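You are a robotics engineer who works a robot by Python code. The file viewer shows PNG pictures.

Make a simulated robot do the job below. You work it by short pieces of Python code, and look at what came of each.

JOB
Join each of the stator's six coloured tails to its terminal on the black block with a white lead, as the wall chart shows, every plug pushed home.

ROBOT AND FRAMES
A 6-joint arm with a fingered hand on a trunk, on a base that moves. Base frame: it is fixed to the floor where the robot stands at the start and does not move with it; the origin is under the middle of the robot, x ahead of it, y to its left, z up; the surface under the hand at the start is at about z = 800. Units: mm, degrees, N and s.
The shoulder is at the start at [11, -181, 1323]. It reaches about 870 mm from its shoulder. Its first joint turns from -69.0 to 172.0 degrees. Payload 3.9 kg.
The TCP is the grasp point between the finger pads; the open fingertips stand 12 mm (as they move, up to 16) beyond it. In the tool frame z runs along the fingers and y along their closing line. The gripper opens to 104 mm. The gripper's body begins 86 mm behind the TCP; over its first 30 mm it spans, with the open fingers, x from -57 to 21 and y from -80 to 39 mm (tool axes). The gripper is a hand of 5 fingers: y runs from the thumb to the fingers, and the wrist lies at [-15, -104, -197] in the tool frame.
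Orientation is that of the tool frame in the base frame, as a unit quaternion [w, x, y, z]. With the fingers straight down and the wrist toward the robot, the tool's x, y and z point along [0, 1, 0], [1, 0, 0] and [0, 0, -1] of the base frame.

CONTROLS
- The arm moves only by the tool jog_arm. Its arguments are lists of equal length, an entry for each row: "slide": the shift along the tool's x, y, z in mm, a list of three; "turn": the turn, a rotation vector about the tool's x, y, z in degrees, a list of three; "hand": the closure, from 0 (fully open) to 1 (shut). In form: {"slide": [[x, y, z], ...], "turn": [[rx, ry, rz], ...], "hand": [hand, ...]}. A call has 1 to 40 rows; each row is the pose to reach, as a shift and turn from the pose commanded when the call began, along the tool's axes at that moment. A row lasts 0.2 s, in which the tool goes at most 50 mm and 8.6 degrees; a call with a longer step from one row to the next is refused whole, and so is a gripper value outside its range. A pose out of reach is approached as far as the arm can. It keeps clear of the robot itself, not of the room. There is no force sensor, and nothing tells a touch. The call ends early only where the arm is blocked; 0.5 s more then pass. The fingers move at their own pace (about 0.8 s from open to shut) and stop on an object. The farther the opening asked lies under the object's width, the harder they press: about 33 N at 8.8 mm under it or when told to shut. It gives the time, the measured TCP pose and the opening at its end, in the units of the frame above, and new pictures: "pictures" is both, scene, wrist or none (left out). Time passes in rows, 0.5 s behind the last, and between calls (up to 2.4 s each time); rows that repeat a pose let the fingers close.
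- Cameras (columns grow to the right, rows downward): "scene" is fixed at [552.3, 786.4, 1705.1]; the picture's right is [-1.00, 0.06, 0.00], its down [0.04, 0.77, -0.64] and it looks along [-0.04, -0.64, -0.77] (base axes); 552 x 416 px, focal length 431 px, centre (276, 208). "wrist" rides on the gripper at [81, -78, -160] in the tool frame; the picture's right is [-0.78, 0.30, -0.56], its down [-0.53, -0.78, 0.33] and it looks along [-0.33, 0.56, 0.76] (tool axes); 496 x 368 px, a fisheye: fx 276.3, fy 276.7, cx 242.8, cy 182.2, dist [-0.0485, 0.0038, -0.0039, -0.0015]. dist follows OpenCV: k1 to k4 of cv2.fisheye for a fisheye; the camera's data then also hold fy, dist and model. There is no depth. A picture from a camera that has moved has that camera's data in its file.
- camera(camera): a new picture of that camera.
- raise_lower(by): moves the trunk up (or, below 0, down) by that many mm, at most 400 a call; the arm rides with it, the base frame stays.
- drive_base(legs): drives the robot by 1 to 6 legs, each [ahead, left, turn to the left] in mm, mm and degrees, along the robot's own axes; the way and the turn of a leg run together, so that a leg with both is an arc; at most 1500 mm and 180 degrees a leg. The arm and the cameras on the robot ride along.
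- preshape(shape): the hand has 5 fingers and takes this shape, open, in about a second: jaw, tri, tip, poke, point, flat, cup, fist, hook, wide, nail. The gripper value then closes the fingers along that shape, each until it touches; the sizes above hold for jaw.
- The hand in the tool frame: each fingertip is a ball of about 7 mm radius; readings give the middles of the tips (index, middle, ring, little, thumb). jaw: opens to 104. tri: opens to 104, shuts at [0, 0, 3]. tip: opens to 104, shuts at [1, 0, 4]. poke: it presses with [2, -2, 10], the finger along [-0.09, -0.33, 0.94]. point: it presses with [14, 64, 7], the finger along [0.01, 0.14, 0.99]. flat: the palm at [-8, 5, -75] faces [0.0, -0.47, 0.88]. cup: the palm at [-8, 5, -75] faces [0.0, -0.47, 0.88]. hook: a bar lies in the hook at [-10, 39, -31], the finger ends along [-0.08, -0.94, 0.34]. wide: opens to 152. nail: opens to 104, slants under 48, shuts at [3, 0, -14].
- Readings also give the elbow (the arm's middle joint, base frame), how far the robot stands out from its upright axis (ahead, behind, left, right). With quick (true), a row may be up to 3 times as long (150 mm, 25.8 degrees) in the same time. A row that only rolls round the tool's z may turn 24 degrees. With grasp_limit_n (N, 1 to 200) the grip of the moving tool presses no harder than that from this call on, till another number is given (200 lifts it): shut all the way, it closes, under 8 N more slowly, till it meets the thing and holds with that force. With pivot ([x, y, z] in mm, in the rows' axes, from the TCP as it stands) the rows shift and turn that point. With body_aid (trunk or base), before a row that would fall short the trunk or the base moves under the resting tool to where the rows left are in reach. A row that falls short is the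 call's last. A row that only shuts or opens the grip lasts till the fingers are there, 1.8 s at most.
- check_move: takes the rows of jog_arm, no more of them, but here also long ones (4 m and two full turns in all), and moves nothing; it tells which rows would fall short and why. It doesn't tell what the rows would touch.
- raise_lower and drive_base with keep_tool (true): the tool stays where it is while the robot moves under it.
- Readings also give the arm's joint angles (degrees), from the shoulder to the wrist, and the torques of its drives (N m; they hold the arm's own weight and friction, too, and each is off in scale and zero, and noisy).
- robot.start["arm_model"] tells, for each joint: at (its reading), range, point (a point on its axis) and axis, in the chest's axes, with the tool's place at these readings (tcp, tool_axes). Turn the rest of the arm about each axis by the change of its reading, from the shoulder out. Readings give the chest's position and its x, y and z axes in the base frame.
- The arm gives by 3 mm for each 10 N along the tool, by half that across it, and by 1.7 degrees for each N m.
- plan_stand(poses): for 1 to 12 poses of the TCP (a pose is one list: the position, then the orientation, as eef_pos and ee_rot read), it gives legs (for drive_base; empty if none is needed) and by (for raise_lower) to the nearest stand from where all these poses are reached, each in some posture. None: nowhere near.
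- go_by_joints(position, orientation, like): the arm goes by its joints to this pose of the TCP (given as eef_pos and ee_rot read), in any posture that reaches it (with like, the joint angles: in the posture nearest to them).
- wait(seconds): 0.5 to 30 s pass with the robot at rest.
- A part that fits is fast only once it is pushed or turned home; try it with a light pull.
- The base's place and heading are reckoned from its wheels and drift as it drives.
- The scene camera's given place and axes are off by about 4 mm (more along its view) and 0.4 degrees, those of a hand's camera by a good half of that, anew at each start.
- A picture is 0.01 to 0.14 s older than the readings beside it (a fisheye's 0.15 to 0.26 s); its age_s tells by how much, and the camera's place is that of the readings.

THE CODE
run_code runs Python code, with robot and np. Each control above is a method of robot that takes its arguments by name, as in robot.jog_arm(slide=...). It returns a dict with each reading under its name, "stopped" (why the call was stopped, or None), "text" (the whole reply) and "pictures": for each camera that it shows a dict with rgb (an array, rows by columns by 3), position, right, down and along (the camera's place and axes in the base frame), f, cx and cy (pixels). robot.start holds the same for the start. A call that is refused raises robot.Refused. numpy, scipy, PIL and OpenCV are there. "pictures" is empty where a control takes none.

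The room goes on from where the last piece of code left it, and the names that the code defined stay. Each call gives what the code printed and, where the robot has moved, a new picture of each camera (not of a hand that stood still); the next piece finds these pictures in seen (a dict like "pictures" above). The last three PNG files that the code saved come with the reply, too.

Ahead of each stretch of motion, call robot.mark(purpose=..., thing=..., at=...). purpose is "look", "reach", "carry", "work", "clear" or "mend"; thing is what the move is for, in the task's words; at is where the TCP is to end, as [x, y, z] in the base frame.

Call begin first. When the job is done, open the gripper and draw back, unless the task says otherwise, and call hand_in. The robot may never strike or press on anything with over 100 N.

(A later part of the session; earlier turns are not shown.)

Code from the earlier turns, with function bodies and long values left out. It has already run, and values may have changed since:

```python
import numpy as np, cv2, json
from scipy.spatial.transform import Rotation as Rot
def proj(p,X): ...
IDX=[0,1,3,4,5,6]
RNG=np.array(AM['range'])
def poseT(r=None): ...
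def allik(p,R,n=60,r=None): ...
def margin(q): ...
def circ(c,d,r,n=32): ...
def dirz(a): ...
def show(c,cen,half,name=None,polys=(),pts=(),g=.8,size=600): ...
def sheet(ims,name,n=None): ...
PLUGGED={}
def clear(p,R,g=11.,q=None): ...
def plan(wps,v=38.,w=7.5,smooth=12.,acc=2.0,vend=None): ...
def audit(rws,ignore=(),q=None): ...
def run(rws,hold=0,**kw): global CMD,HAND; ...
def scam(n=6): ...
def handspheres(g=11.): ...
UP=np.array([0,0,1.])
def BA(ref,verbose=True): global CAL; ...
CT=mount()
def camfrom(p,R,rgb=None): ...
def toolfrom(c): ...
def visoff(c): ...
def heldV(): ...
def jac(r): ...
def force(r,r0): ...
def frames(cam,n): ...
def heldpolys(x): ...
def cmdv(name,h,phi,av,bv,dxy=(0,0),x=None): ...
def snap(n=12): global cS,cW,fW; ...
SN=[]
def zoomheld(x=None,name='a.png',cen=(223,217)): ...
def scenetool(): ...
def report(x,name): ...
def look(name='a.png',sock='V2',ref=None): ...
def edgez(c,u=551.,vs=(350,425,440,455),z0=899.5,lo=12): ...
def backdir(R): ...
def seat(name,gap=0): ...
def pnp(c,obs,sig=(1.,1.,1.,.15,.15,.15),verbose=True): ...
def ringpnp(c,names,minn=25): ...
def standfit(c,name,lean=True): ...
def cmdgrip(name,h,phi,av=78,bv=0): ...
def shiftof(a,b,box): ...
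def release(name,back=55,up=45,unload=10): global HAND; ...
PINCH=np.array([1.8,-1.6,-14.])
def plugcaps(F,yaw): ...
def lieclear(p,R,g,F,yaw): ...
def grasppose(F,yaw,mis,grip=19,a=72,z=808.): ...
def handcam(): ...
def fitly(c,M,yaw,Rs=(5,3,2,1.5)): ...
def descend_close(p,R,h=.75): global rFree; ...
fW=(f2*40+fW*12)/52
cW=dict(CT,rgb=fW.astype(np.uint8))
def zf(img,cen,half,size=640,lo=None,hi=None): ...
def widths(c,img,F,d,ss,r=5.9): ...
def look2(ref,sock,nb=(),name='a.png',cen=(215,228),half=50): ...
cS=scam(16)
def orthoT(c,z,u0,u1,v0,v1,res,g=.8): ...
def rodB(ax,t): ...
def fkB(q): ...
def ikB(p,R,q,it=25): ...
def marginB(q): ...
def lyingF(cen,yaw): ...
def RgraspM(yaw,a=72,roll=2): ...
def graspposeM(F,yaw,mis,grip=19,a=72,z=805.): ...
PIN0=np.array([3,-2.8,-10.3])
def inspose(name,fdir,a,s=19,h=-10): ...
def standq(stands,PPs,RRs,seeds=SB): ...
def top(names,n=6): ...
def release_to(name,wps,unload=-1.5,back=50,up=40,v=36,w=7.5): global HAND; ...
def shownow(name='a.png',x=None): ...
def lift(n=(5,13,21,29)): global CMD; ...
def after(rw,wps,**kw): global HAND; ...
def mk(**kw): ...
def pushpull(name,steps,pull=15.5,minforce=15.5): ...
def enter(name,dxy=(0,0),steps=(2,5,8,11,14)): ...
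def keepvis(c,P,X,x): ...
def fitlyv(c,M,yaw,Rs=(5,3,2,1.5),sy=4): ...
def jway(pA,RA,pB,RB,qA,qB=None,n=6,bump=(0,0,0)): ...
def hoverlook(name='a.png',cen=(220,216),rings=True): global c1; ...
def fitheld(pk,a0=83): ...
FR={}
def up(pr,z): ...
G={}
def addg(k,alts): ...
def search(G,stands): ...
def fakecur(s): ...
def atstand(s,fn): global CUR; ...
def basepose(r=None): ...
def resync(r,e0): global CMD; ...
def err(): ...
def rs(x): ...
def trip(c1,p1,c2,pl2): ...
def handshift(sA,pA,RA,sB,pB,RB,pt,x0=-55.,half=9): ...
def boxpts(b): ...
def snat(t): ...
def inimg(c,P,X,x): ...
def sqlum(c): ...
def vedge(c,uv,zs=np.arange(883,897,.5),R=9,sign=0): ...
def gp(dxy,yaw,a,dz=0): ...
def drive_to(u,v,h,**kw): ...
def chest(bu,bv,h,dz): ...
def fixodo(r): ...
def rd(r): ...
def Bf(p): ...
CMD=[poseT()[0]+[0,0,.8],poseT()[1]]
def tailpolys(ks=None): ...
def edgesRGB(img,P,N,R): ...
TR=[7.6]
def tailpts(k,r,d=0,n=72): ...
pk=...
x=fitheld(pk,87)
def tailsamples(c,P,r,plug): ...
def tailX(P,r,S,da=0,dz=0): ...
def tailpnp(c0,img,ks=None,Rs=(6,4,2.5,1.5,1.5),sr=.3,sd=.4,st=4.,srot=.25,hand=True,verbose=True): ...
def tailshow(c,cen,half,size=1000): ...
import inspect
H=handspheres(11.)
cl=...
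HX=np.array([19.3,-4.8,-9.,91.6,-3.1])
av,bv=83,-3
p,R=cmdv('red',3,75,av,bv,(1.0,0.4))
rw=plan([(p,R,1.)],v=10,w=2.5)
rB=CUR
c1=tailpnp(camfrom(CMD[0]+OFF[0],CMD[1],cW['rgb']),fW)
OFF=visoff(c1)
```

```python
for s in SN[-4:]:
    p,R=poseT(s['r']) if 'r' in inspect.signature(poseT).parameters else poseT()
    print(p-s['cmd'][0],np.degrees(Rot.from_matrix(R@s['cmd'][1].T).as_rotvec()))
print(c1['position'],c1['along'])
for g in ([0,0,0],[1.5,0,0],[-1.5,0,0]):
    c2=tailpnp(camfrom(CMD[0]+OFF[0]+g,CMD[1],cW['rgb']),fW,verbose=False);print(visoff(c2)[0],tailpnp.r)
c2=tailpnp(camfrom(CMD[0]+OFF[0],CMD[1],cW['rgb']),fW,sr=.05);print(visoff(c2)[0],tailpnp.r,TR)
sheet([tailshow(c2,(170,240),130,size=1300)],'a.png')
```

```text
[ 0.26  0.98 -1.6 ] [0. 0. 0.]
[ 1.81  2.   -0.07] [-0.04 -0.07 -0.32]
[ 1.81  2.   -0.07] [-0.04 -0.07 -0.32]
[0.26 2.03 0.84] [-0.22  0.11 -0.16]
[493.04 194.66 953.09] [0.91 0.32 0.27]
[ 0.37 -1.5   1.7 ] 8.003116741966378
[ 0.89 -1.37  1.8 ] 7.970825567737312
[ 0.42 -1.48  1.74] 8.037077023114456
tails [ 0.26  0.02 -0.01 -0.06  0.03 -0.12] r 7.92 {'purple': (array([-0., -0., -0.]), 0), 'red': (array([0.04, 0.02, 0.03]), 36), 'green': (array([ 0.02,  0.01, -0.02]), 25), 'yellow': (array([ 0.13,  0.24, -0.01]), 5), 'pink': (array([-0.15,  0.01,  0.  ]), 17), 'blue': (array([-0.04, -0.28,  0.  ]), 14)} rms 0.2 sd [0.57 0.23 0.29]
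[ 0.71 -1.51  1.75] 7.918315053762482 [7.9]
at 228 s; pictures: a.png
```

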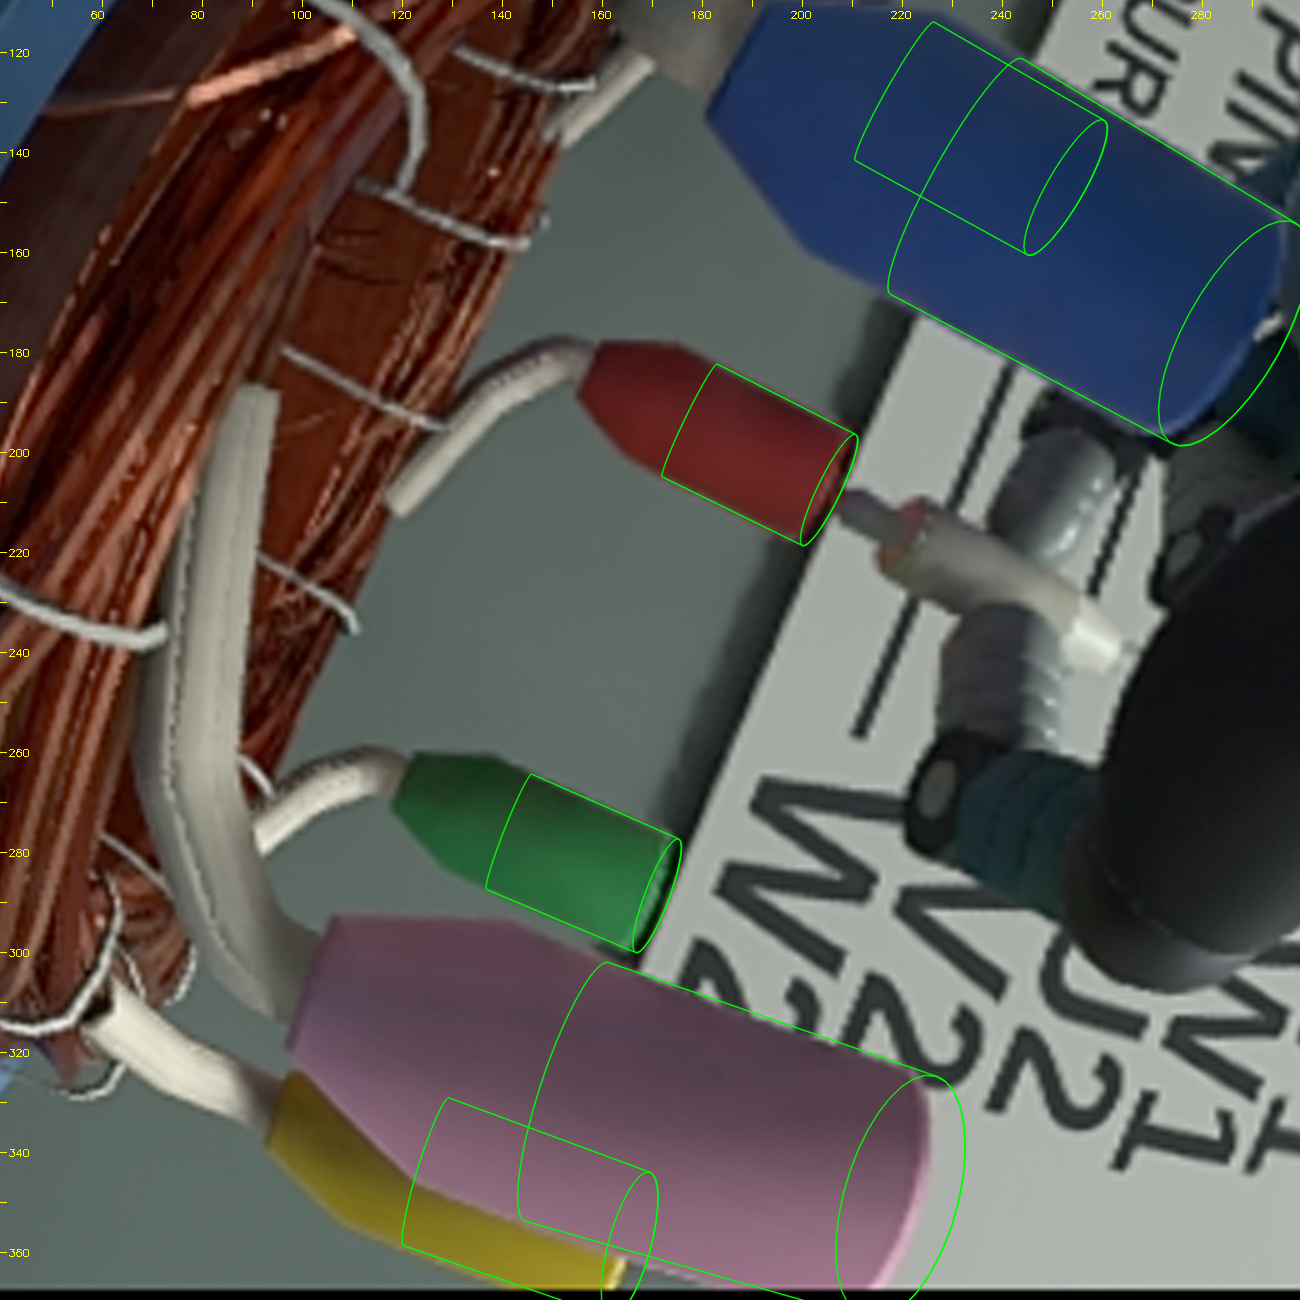

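```python
tv,f=enter('red',(1.3,0.9),(1.5,4.5,8,11,13.5))
snap(16)
c1=tailpnp(camfrom(CMD[0]+OFF[0]+[0,0,13.5-tv],CMD[1],cW['rgb']),fW);print(visoff(c1)[0])
sheet([show(c1,(228,220),48,size=900,g=.7),show(c1,(248,184),184,size=900,g=.7)],'a.png')
```

```text
t 229.1 T [ 678.51  232.44 1008.7 ] gap 2.9 q [ 27.6  29.3  74.5  -2.7 -17.  -54.9] stop None
   meas-cmd [0.18 2.7  7.64] rot [ 0.01 -0.63  0.05] tips [4.3, 6.7, -12.6] [0.9, -12.5, -15.1] tau [ 8.55  7.94  3.15  0.01 -0.92  0.29]
travel 6.699999999999932 force (9.0, array([-0.15,  2.06,  8.58]))
tails [ 0.48  0.94  0.74 -0.07  0.01  0.01] r 7.88 {'purple': (array([-0., -0.,  0.]), 0), 'red': (array([0.02, 0.04, 0.02]), 34), 'green': (array([-0.02, -0.07, -0.02]), 35), 'yellow': (array([-0., -0.,  0.]), 0), 'pink': (array([ 0.01,  0.06, -0.  ]), 9), 'blue': (array([-0.03, -0.04,  0.  ]), 4)} rms 0.13 sd [0.73 0.24 0.32]
[ 0.97 -0.52  9.32]
at 229 s; pictures: scene, wrist, a.png
```

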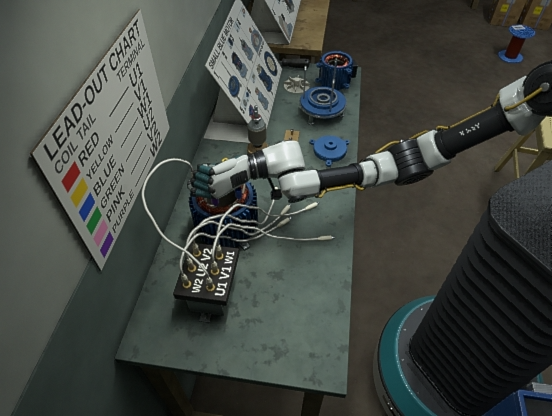

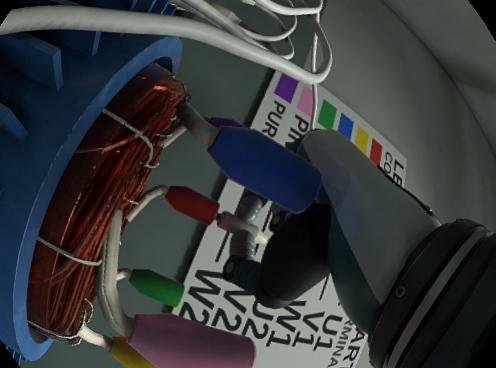

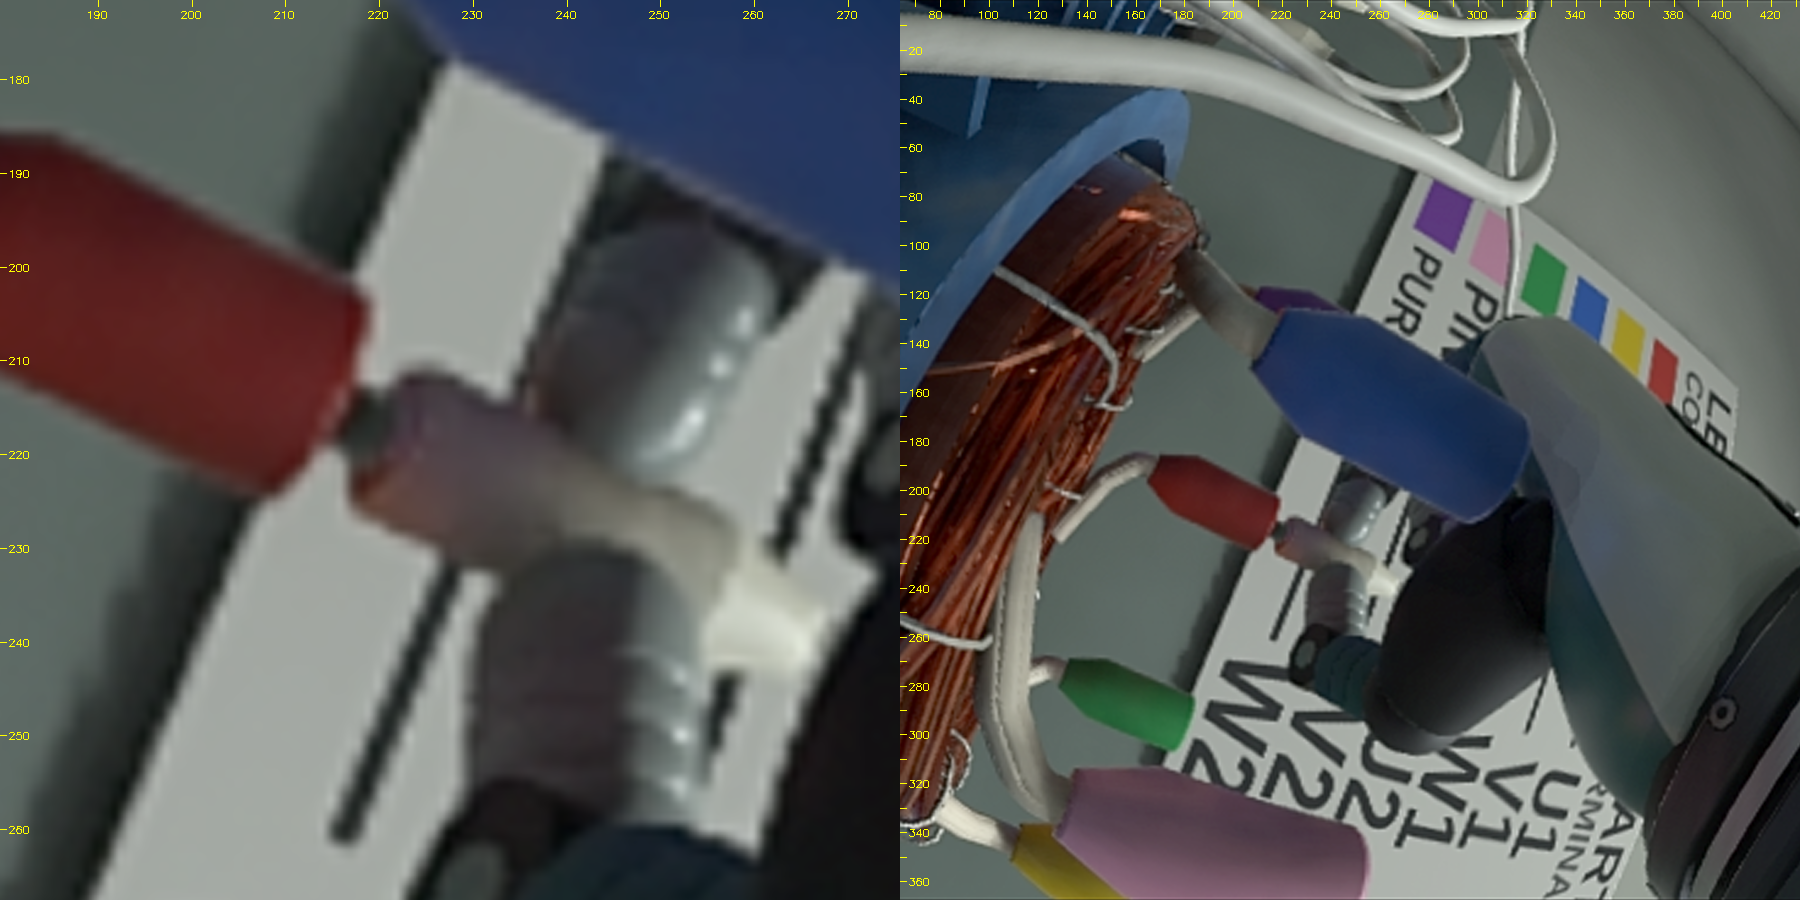

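```python
def pushpull(name,steps,pull=15.5,minforce=15.5,dxy=(0,0)):
    p2,R2=CMD[0].copy(),CMD[1].copy();z0=poseT()[0][2]
    robot.mark(purpose='work',thing='push the plug home in '+name,at=Bf(p2-[0,0,steps[-1]]))
    run([(p2-[0,0,z]+np.r_[dxy,0]*min(1,1.5*z/steps[-1]),R2,1.) for z in steps],grasp_limit_n=30);f=force(CUR,rB);z1=poseT()[0][2];print('travel',z0-z1,'force',f)
    global fP
    fP=frames('wrist',6).mean(0)
    if f[0]>minforce and z0-z1>3.5:
        p2=CMD[0].copy();robot.mark(purpose='work',thing='light pull on the plug in '+name,at=Bf(p2+[0,0,pull]))
        run([(p2+[0,0,z*pull],R2,1.) for z in (.33,.72,1)]);print('rose',poseT()[0][2]-z1,'force',force(CUR,rB))
pushpull('red',(2,5,8,11,13),pull=15.5,dxy=(-1.5,0.2))
snap(16)
sheet([show(dict(CT,rgb=fP.astype(np.uint8)),(228,220),48,size=640,g=.7),show(cW,(228,220),48,size=640,g=.7),show(cW,(248,184),184,size=640,g=.7)],'a.png')
```

```text
t 230.3 T [ 677.08  232.97 1002.5 ] gap 2.3 q [ 27.1  29.   73.4  -4.8 -15.2 -53. ] stop None
   meas-cmd [ 0.25  3.03 14.44] rot [-0.16 -1.04  0.07] tips [4.3, 6.7, -12.6] [0.4, -13.1, -14.9] tau [ 3.21  5.63  0.34  0.82 -2.2   0.51]
travel 6.2000000000000455 force (16.1, array([ 3.24,  2.65, 15.32]))
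t 231.2 T [ 677.8   230.87 1002.9 ] gap 2.3 q [ 26.9  29.4  75.2  -3.1 -17.6 -54.1] stop None
   meas-cmd [ 0.97  0.93 -0.66] rot [-0.14 -0.05 -0.09] tips [4.3, 6.7, -12.6] [1.8, -13.7, -14.9] tau [13.74 11.29  7.52 -0.99  0.42 -0.01]
rose 0.39999999999997726 force (0.7, array([ 2.1 ,  3.63, -0.25]))
at 231 s; pictures: scene, wrist, a.png
```

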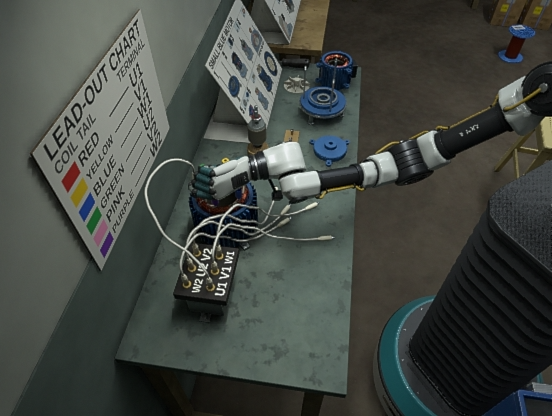

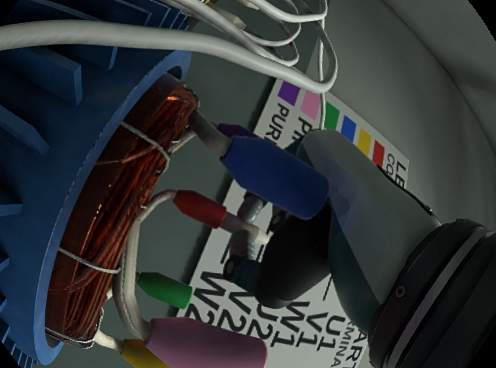

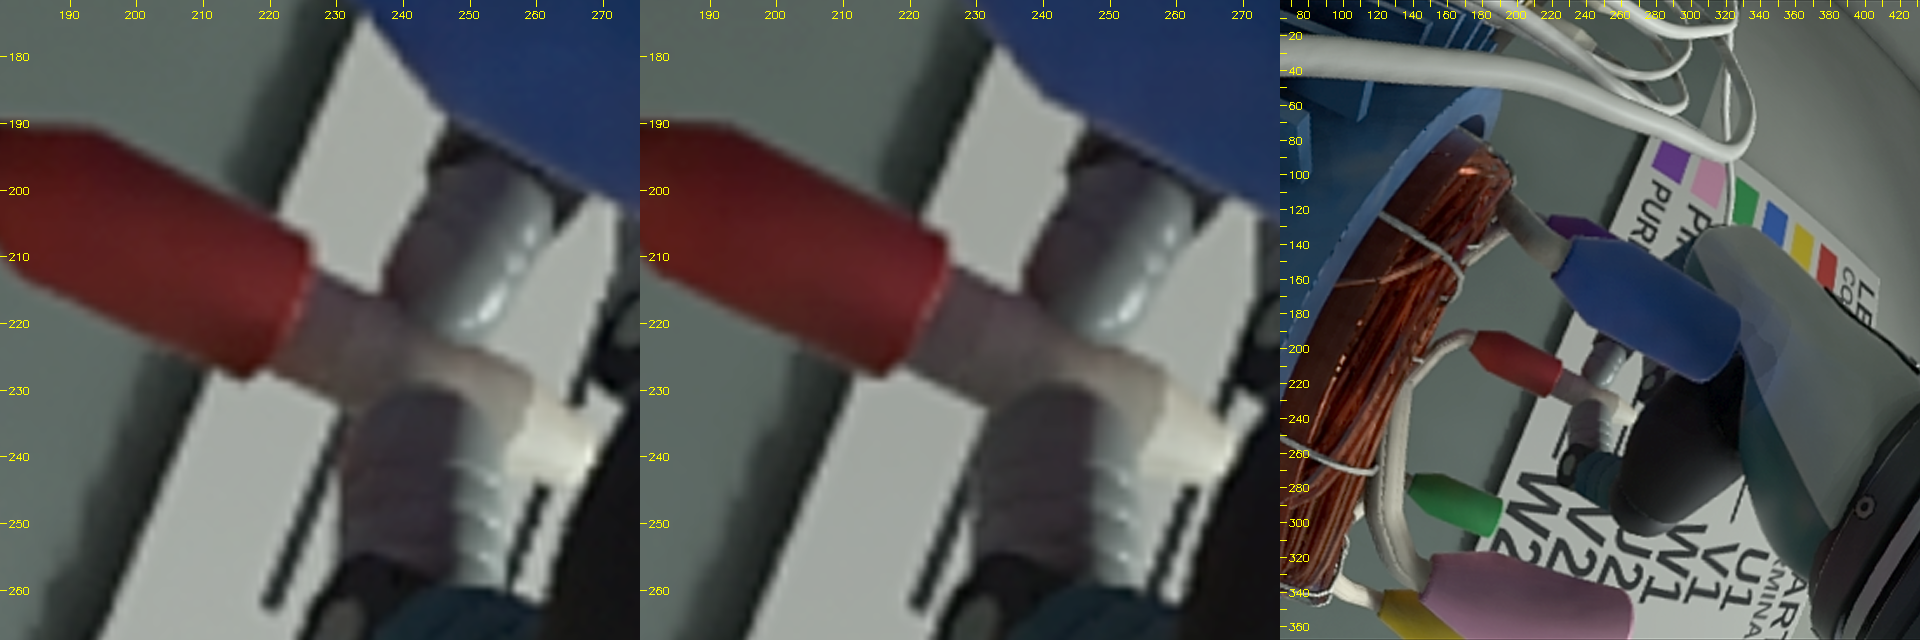

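```python
pm,Rm=poseT()
PLUGGED['red']=1
g=pm+[0.3,-3,2.5]
c1=tailpnp(camfrom(g,Rm,cW['rgb']),fW);print(toolfrom(c1)[0]-pm)
X=standfit(c1,'red')
sheet([tailshow(c1,(220,250),110,size=950),show(c1,(238,224),36,polys=seat('red',0)+[(circ(CAL['pts']['red'],UP,7.9),(0,255,0))],size=950,g=.7)],'a.png')
```

```text
tails [-0.75  1.06 -0.47 -0.02  0.02  0.06] r 7.84 {'purple': (array([ 0., -0.,  0.]), 0), 'red': (array([0.03, 0.01, 0.01]), 34), 'green': (array([-0.04, -0.09, -0.01]), 34), 'yellow': (array([-0.,  0., -0.]), 0), 'pink': (array([ 0.02,  0.07, -0.  ]), 5), 'blue': (array([0., 0., 0.]), 0)} rms 0.13 sd [1.28 0.27 0.45]
[-0.42 -1.9   2.03]
red gap, side, lean [ 2.65 -0.99 -0.31] 0.64 [70]
at 231 s; pictures: a.png
```

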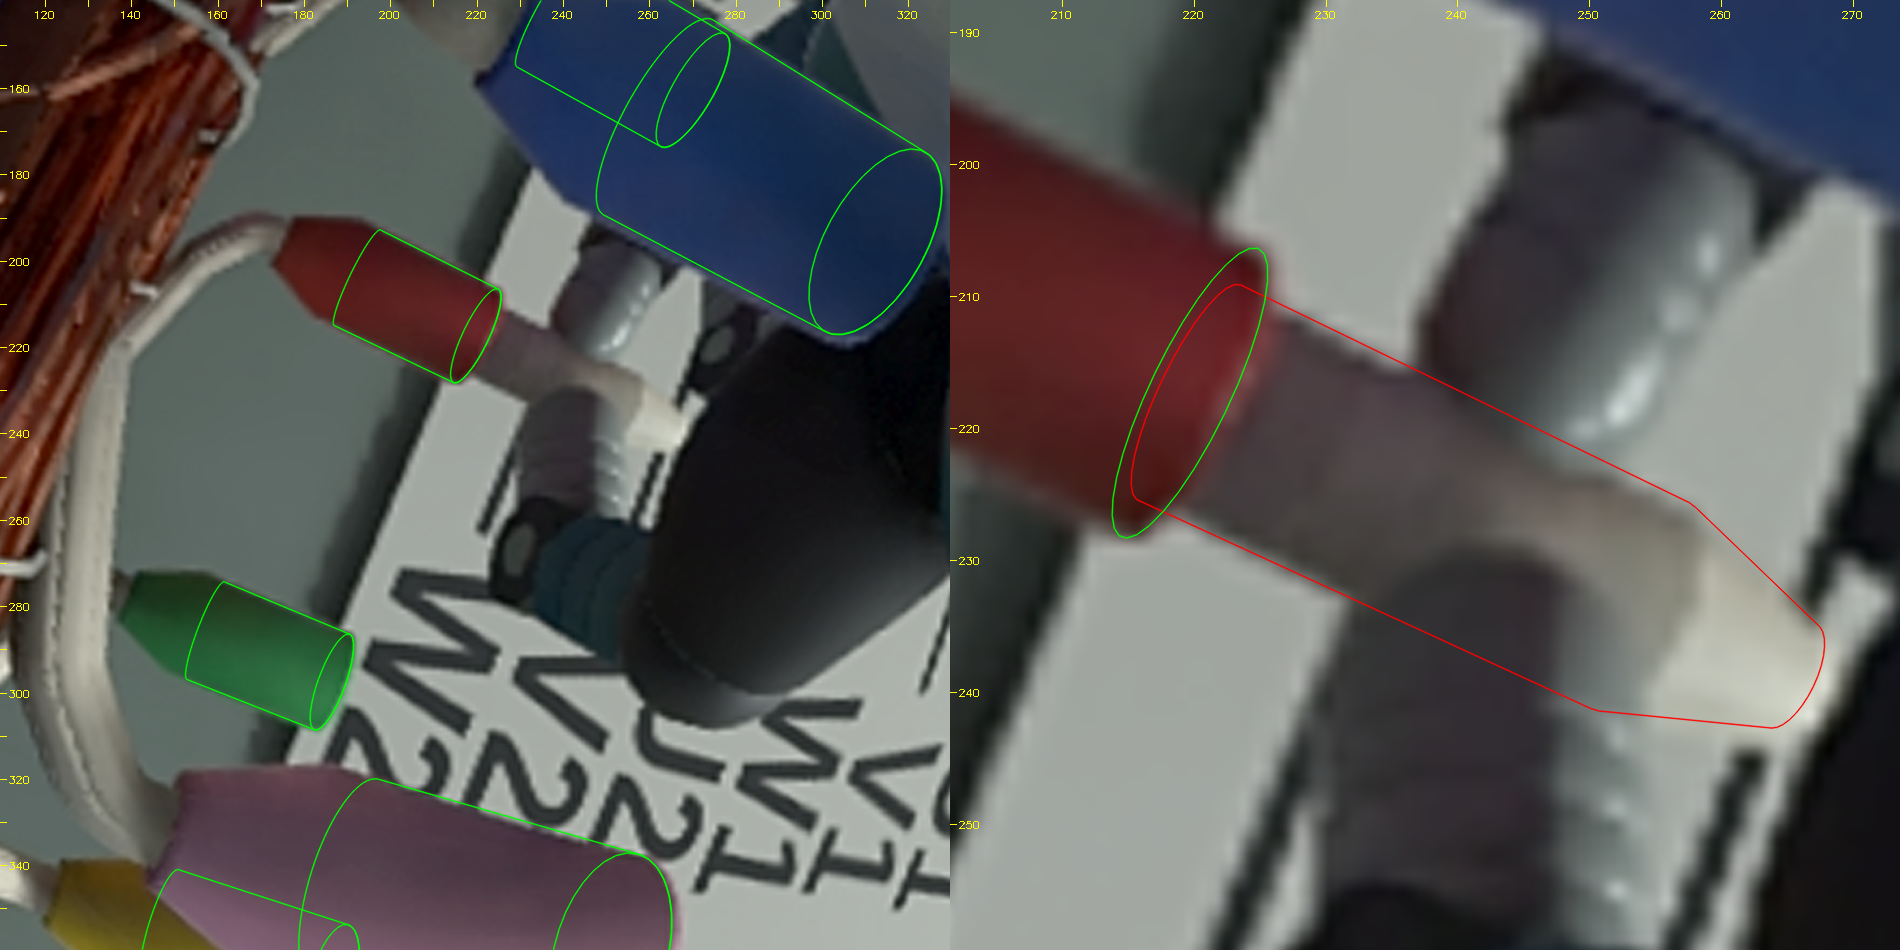

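```python
p,R=toolfrom(c1);print({k:(round(v[0],1),v[1]) for k,v in clear(p,R).items() if v[0]<25})
p2,R2=CMD[0].copy(),CMD[1].copy();z0=poseT()[0][2]
robot.mark(purpose='work',thing='push the plug home in the red tail',at=Bf(p2-[0,0,20]))
run([(p2-[0,0,z],R2,1.) for z in (5,11,16,19,20.5)],grasp_limit_n=30);z1=poseT()[0][2];print('travel',z0-z1,force(CUR,rB))
fP=frames('wrist',8).mean(0)
p2=CMD[0].copy();robot.mark(purpose='work',thing='light pull on the plug in the red tail',at=Bf(p2+[0,0,23]))
run([(p2+[0,0,z],R2,1.) for z in (7,15,21,23)]);print('rose',poseT()[0][2]-z1,'force',force(CUR,rB))
f0=fW.copy();snap(16)
sheet([show(dict(CT,rgb=f0.astype(np.uint8)),(238,224),36,size=640,g=.7),show(dict(CT,rgb=fP.astype(np.uint8)),(238,224),36,size=640,g=.7),show(cW,(238,224),36,size=640,g=.7)],'a.png')
```

```text
{'t_purple': (13.9, 10), 't_red': (10.2, 12), 't_green': (21.9, 15), 't_pink': (20.5, 77), 't_blue': (9.1, 60), 'p_red': (-5.1, 12)}
t 232.3 T [ 675.33  231.51 1000.6 ] gap 1.6 q [ 27.1  28.8  72.6  -5.5 -14.2 -52.6] stop None
   meas-cmd [-1.5   1.57 17.54] rot [-0.01 -1.2   0.05] tips [4.2, 6.1, -12.4] [-0.6, -12.6, -15.0] tau [ 0.22  3.25 -2.15  1.4  -3.13  0.53]
travel 2.2999999999999545 (21.2, array([ 2.42,  2.04, 20.57]))
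t 233.6 T [ 677.09  230.32 1004.8 ] gap 0.3 q [ 26.7  29.5  75.8  -3.2 -18.2 -53.9] stop None
   meas-cmd [ 0.26  0.38 -1.26] rot [-0.22  0.11 -0.16] tips [4.1, 7.8, -12.1] [3.6, -13.0, -15.4] tau [19.54 13.6  11.69 -1.87  2.19 -0.23]
rose 4.199999999999932 force (-8.1, array([ 1.17,  2.01, -8.65]))
at 234 s; pictures: scene, wrist, a.png
```

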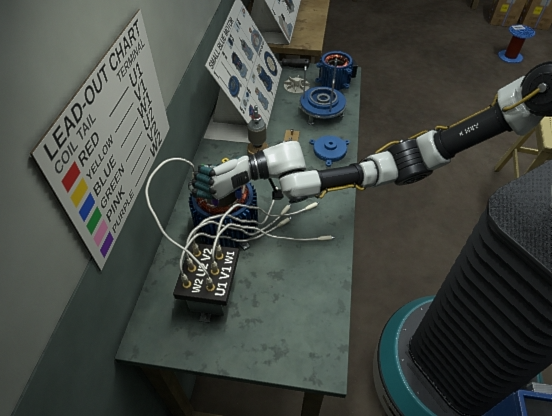

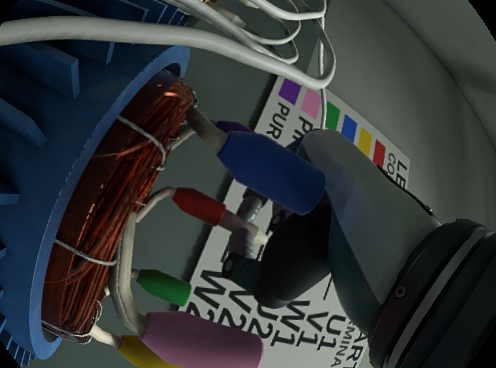

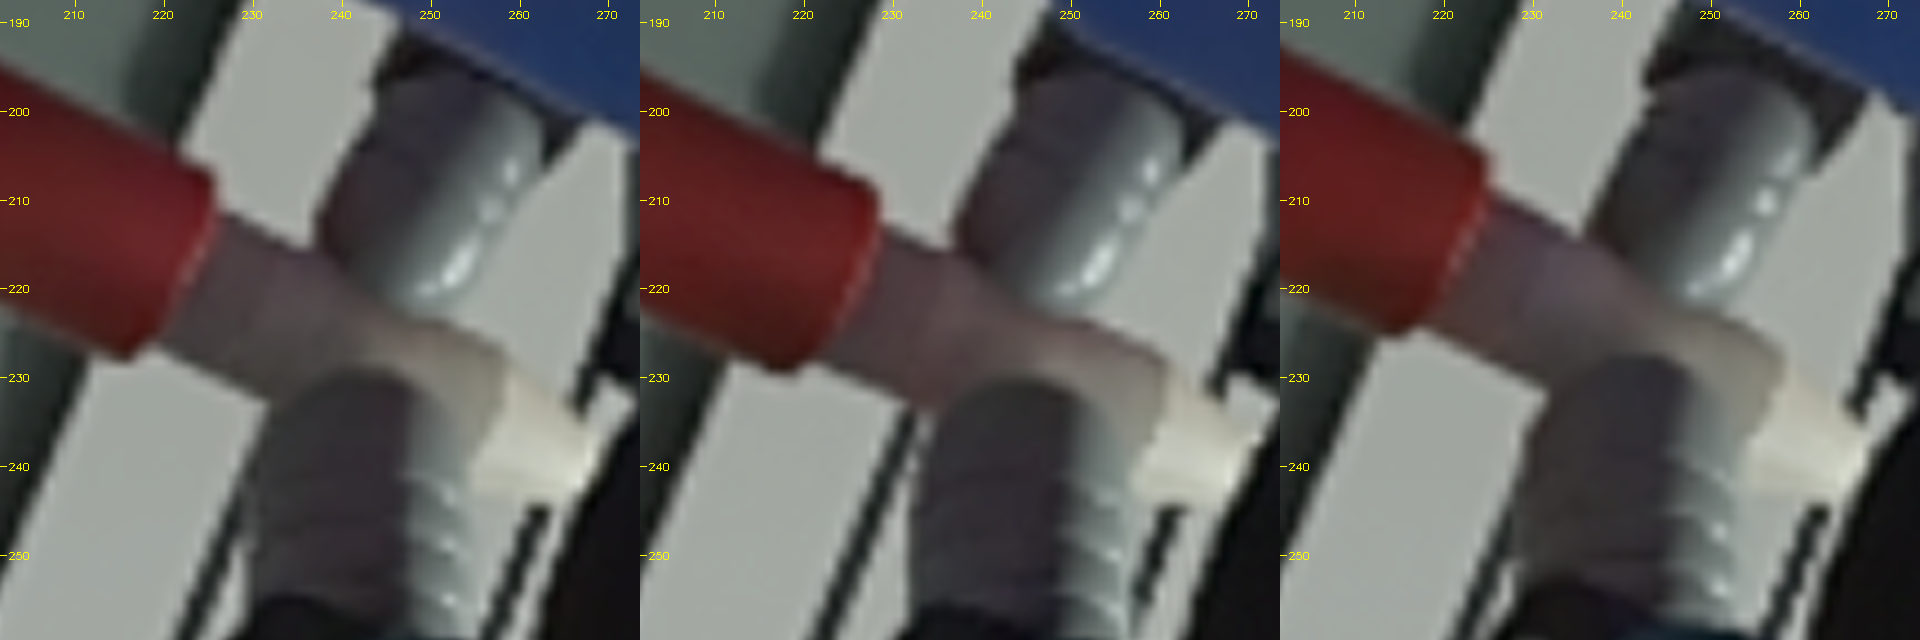

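```python
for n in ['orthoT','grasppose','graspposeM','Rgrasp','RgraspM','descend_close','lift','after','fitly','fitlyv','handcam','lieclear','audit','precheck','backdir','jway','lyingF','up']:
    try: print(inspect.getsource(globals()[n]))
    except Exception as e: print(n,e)
print(FR,PINCH,PIN0)
cS=scam(12)
im=orthoT(cS,807,280,780,-40,480,0.4)
print(type(im))
sheet([im],'a.png')
sheet([show(cS,(255,225),90,size=1300,g=.7)],'b.png')
```

```text
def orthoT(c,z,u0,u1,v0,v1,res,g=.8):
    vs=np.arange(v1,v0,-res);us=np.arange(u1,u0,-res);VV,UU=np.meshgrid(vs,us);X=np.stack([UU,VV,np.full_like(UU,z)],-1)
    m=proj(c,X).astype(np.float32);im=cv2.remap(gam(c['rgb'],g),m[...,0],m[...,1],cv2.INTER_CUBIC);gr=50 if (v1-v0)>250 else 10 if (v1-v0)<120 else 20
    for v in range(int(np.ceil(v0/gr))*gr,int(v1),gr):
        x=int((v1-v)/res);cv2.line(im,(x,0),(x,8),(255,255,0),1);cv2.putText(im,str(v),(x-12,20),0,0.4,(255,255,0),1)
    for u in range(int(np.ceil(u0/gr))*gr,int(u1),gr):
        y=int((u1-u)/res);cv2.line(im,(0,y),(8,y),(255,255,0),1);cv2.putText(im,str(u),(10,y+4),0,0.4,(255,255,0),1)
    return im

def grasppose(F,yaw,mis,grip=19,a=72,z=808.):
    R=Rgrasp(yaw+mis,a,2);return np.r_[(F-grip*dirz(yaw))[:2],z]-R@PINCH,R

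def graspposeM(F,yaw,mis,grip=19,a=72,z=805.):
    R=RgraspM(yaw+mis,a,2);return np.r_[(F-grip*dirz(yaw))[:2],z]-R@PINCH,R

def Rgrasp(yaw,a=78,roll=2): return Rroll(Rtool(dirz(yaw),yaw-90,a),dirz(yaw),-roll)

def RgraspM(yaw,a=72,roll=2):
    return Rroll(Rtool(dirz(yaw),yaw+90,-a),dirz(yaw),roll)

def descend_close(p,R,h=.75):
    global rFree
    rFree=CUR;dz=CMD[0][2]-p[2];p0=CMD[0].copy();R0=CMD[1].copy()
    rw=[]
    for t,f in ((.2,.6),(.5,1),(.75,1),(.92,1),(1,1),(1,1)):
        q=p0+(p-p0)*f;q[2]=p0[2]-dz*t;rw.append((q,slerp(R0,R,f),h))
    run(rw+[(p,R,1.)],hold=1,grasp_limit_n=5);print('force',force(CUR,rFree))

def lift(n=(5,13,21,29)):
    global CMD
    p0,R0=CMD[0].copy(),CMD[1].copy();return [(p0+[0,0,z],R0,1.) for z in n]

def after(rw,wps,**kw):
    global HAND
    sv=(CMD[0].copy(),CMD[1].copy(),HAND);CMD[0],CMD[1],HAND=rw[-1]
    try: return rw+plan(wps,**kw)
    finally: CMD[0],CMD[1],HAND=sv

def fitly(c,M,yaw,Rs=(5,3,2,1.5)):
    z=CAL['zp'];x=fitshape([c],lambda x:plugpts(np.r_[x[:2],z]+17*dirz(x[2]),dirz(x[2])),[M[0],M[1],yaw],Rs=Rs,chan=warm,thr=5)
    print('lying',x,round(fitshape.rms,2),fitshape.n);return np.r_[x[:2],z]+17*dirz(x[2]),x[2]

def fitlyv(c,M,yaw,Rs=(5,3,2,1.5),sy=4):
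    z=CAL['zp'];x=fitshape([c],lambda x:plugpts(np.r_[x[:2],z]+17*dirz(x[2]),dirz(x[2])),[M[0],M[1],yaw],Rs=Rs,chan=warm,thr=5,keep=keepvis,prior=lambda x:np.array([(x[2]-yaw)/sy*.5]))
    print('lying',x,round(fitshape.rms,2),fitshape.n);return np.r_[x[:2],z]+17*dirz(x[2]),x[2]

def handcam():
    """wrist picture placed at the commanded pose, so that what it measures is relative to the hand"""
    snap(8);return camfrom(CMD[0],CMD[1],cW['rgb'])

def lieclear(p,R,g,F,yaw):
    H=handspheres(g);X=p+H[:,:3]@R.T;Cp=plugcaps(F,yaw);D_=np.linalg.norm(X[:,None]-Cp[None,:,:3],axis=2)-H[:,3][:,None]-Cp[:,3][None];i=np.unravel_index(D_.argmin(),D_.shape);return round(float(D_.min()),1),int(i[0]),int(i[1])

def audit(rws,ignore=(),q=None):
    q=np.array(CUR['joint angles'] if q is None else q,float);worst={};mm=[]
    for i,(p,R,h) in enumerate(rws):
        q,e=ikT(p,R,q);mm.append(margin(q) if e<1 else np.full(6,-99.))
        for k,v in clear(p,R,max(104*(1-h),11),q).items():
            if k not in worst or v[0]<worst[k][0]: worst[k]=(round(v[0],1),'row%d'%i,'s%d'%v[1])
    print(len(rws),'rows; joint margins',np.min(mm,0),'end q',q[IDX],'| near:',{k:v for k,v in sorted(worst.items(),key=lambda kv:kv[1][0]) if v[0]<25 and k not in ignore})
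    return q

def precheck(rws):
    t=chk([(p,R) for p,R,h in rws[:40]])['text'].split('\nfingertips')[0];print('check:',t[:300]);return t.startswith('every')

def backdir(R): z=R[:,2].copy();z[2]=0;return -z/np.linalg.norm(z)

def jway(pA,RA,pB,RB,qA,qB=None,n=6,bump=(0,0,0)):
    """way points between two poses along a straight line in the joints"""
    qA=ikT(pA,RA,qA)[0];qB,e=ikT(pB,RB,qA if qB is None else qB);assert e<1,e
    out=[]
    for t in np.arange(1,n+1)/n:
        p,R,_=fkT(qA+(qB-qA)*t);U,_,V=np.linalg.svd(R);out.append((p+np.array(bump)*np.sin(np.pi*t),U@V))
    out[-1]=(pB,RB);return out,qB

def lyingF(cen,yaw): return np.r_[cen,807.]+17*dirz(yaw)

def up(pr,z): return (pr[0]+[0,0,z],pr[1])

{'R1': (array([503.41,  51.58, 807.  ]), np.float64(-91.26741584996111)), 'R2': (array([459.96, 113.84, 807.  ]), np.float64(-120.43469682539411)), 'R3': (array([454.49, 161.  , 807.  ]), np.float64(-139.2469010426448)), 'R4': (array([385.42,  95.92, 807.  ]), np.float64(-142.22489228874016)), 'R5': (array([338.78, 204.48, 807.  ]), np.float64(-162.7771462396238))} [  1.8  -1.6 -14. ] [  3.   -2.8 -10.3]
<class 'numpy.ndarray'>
at 234 s; pictures: a.png, b.png
```

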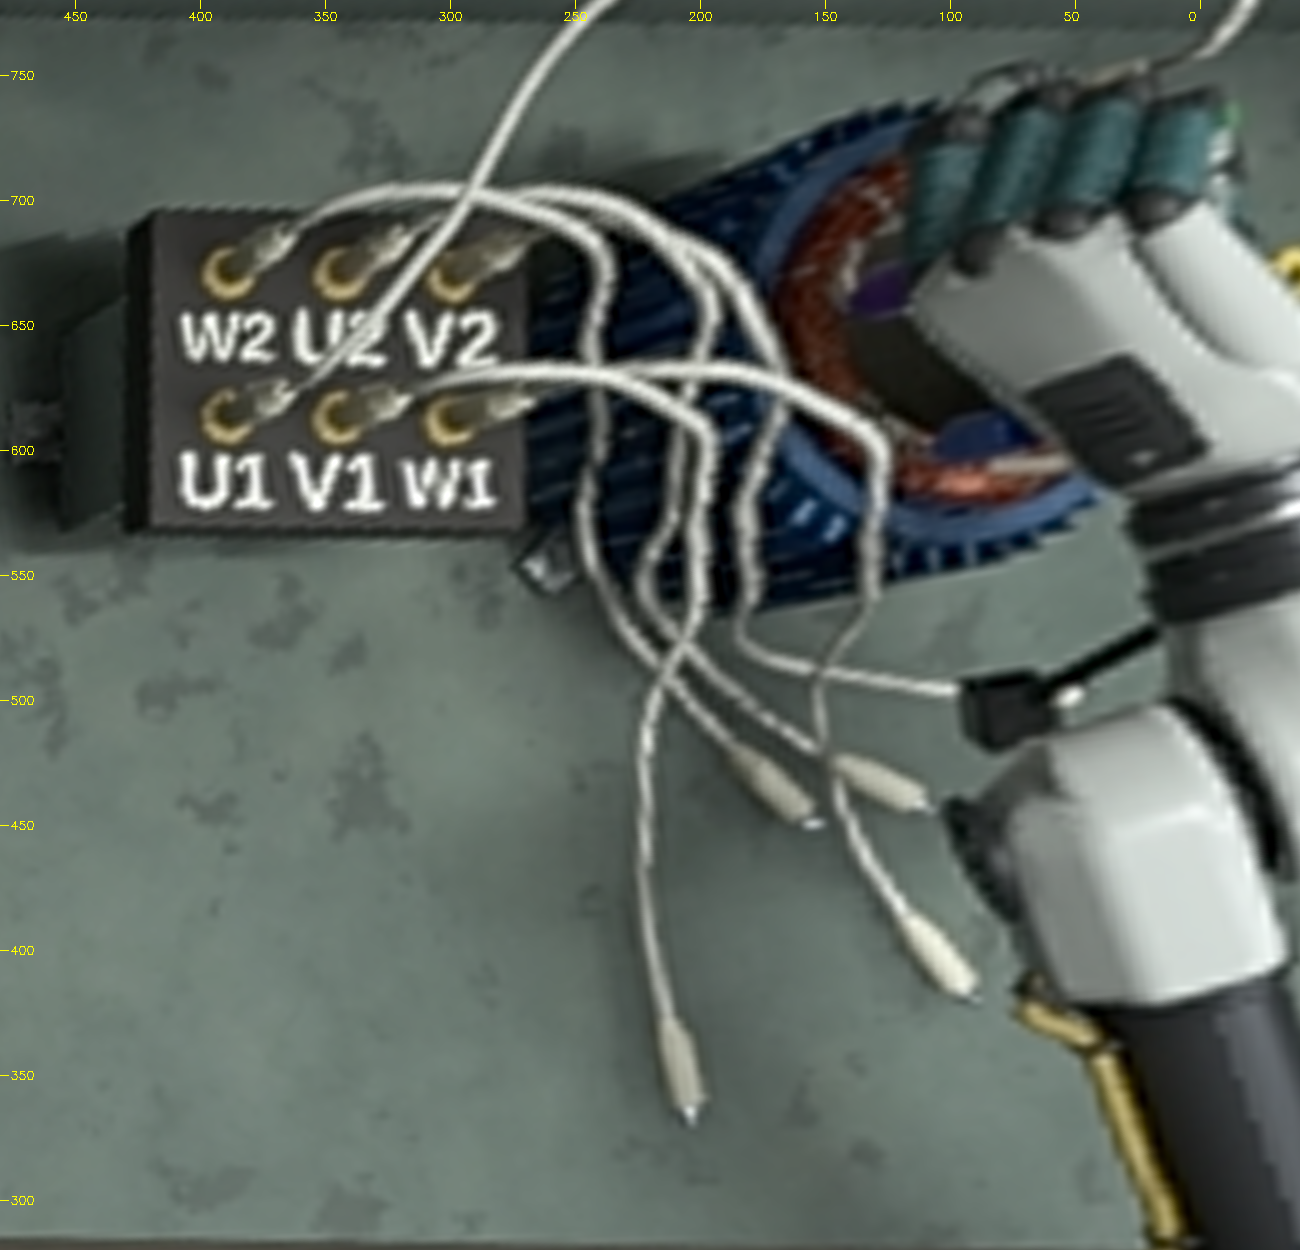

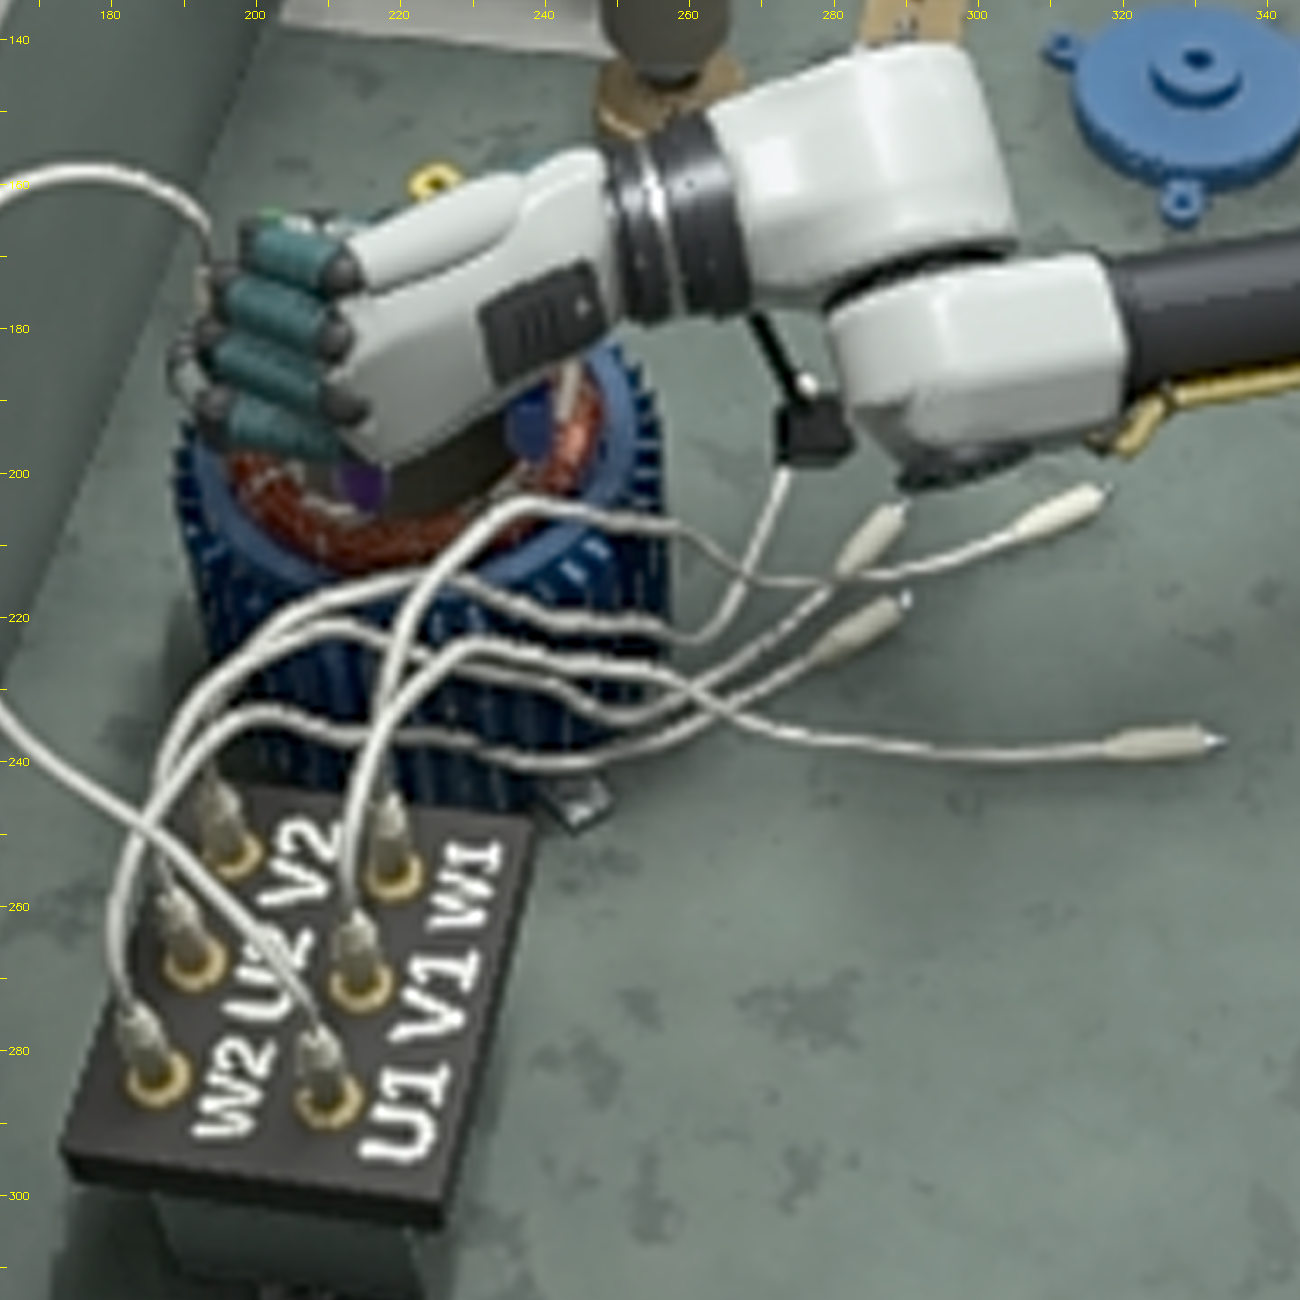

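```python
for k,(F,yw) in list(FR.items()):
    if k!='R1':
        FR[k]=fitly(cS,(F-17*dirz(yw))[:2],yw,Rs=(2.5,2,1.5))
F,yw=FR['R4']
q0=np.array(CUR['joint angles'])
for mis in (-25,-15,0,15,25):
    for a in (72,80):
        g=grasppose(F,yw,mis,18,a,805)
        sol=allik(*g)
        print(mis,a,[(np.round(q[IDX]),round(margin(q).min())) for q in sol if q[IDX][5]<0][:2])
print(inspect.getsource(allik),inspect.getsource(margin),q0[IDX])
```

```text
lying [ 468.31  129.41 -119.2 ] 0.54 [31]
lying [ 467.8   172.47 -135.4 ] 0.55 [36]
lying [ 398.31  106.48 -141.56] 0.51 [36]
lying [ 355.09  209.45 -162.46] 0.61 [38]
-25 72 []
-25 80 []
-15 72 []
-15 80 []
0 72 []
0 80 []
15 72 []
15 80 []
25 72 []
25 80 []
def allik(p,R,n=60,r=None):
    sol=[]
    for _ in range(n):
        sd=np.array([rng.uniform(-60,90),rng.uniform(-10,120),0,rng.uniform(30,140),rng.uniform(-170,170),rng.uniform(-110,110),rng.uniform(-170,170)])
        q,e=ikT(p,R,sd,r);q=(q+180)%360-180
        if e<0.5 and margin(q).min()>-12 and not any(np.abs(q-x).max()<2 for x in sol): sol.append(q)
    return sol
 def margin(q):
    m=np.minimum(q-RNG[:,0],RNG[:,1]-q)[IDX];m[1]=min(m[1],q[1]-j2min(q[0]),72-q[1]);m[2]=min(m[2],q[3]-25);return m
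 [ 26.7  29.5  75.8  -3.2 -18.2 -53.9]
at 234 s; pictures: none, as the robot has not moved
```

```python
print(RNG[IDX])
for nm,fn in (('+x',grasppose),('-x',graspposeM)):
  for mis in (-25,0,25):
    for a in (72,88):
        g=fn(F,yw,mis,18,a,805)
        sol=allik(*g,n=30)
        print(nm,mis,a,[(np.round(q[IDX]).astype(int).tolist(),round(margin(q).min())) for q in sol])
```

```text
[[ -66.  170.]
 [ -23.  147.]
 [   2.  144.]
 [-164.  164.]
 [-115.  115.]
 [-172.  172.]]
+x -25 72 []
+x -25 88 []
+x 0 72 []
+x 0 88 []
+x 25 72 []
+x 25 88 []
-x -25 72 [([32, 28, 24, -42, 5, 8], -1), ([33, 11, 20, 124, 118, -167], -5)]
-x -25 88 [([23, 32, 36, -35, -3, 24], 11), ([23, 12, 34, 124, 125, -156], -10)]
-x 0 72 [([23, 31, 37, -42, -5, -7], 12)]
-x 0 88 [([14, 39, 45, -30, -17, 12], 20)]
-x 25 72 [([14, 37, 46, -35, -20, -18], 21)]
-x 25 88 [([3, 50, 50, -21, -37, 2], 22)]
at 234 s; pictures: none, as the robot has not moved
```

```python
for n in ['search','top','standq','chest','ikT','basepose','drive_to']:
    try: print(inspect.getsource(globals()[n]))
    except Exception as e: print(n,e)
print(type(G),{k:(len(v),) for k,v in G.items()})
print(G['XR4'][0]); print(basepose())
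```

```text
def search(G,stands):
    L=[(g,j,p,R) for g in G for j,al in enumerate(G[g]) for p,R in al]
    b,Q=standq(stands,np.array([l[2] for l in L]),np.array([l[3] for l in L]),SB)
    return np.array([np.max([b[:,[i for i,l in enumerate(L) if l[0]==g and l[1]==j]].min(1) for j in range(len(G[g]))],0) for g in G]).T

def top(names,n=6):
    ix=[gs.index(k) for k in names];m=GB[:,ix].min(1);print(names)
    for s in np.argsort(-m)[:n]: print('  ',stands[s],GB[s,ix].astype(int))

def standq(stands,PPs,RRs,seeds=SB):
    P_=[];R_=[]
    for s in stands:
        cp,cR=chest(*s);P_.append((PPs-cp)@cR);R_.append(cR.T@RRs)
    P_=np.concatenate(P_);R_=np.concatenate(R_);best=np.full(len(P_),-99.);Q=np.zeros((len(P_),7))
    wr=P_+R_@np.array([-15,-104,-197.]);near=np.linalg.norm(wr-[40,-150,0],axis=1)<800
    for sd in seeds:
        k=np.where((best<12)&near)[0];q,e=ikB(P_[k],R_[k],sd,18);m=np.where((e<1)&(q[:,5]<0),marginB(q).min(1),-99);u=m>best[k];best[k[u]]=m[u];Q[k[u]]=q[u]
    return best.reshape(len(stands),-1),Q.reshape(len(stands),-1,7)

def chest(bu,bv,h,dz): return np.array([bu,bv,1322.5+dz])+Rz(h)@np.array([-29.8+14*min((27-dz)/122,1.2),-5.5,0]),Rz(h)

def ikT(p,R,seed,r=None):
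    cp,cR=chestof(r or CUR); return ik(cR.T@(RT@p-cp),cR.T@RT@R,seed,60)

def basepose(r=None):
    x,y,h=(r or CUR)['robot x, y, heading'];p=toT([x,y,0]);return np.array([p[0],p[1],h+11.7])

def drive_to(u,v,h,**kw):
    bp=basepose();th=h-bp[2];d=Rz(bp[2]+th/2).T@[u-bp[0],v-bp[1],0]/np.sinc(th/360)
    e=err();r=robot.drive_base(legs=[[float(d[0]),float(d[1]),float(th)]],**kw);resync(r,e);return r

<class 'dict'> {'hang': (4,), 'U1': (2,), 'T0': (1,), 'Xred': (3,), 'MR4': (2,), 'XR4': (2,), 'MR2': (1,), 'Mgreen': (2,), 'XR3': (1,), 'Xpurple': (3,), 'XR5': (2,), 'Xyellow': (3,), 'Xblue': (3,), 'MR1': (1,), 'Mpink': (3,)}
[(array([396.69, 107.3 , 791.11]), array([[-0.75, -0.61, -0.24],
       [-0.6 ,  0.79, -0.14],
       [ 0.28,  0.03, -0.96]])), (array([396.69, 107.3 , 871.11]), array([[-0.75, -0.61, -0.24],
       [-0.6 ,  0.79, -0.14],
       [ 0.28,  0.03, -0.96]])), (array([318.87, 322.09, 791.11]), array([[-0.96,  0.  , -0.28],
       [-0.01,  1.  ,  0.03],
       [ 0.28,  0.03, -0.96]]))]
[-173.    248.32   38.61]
at 234 s; pictures: none, as the robot has not moved
```

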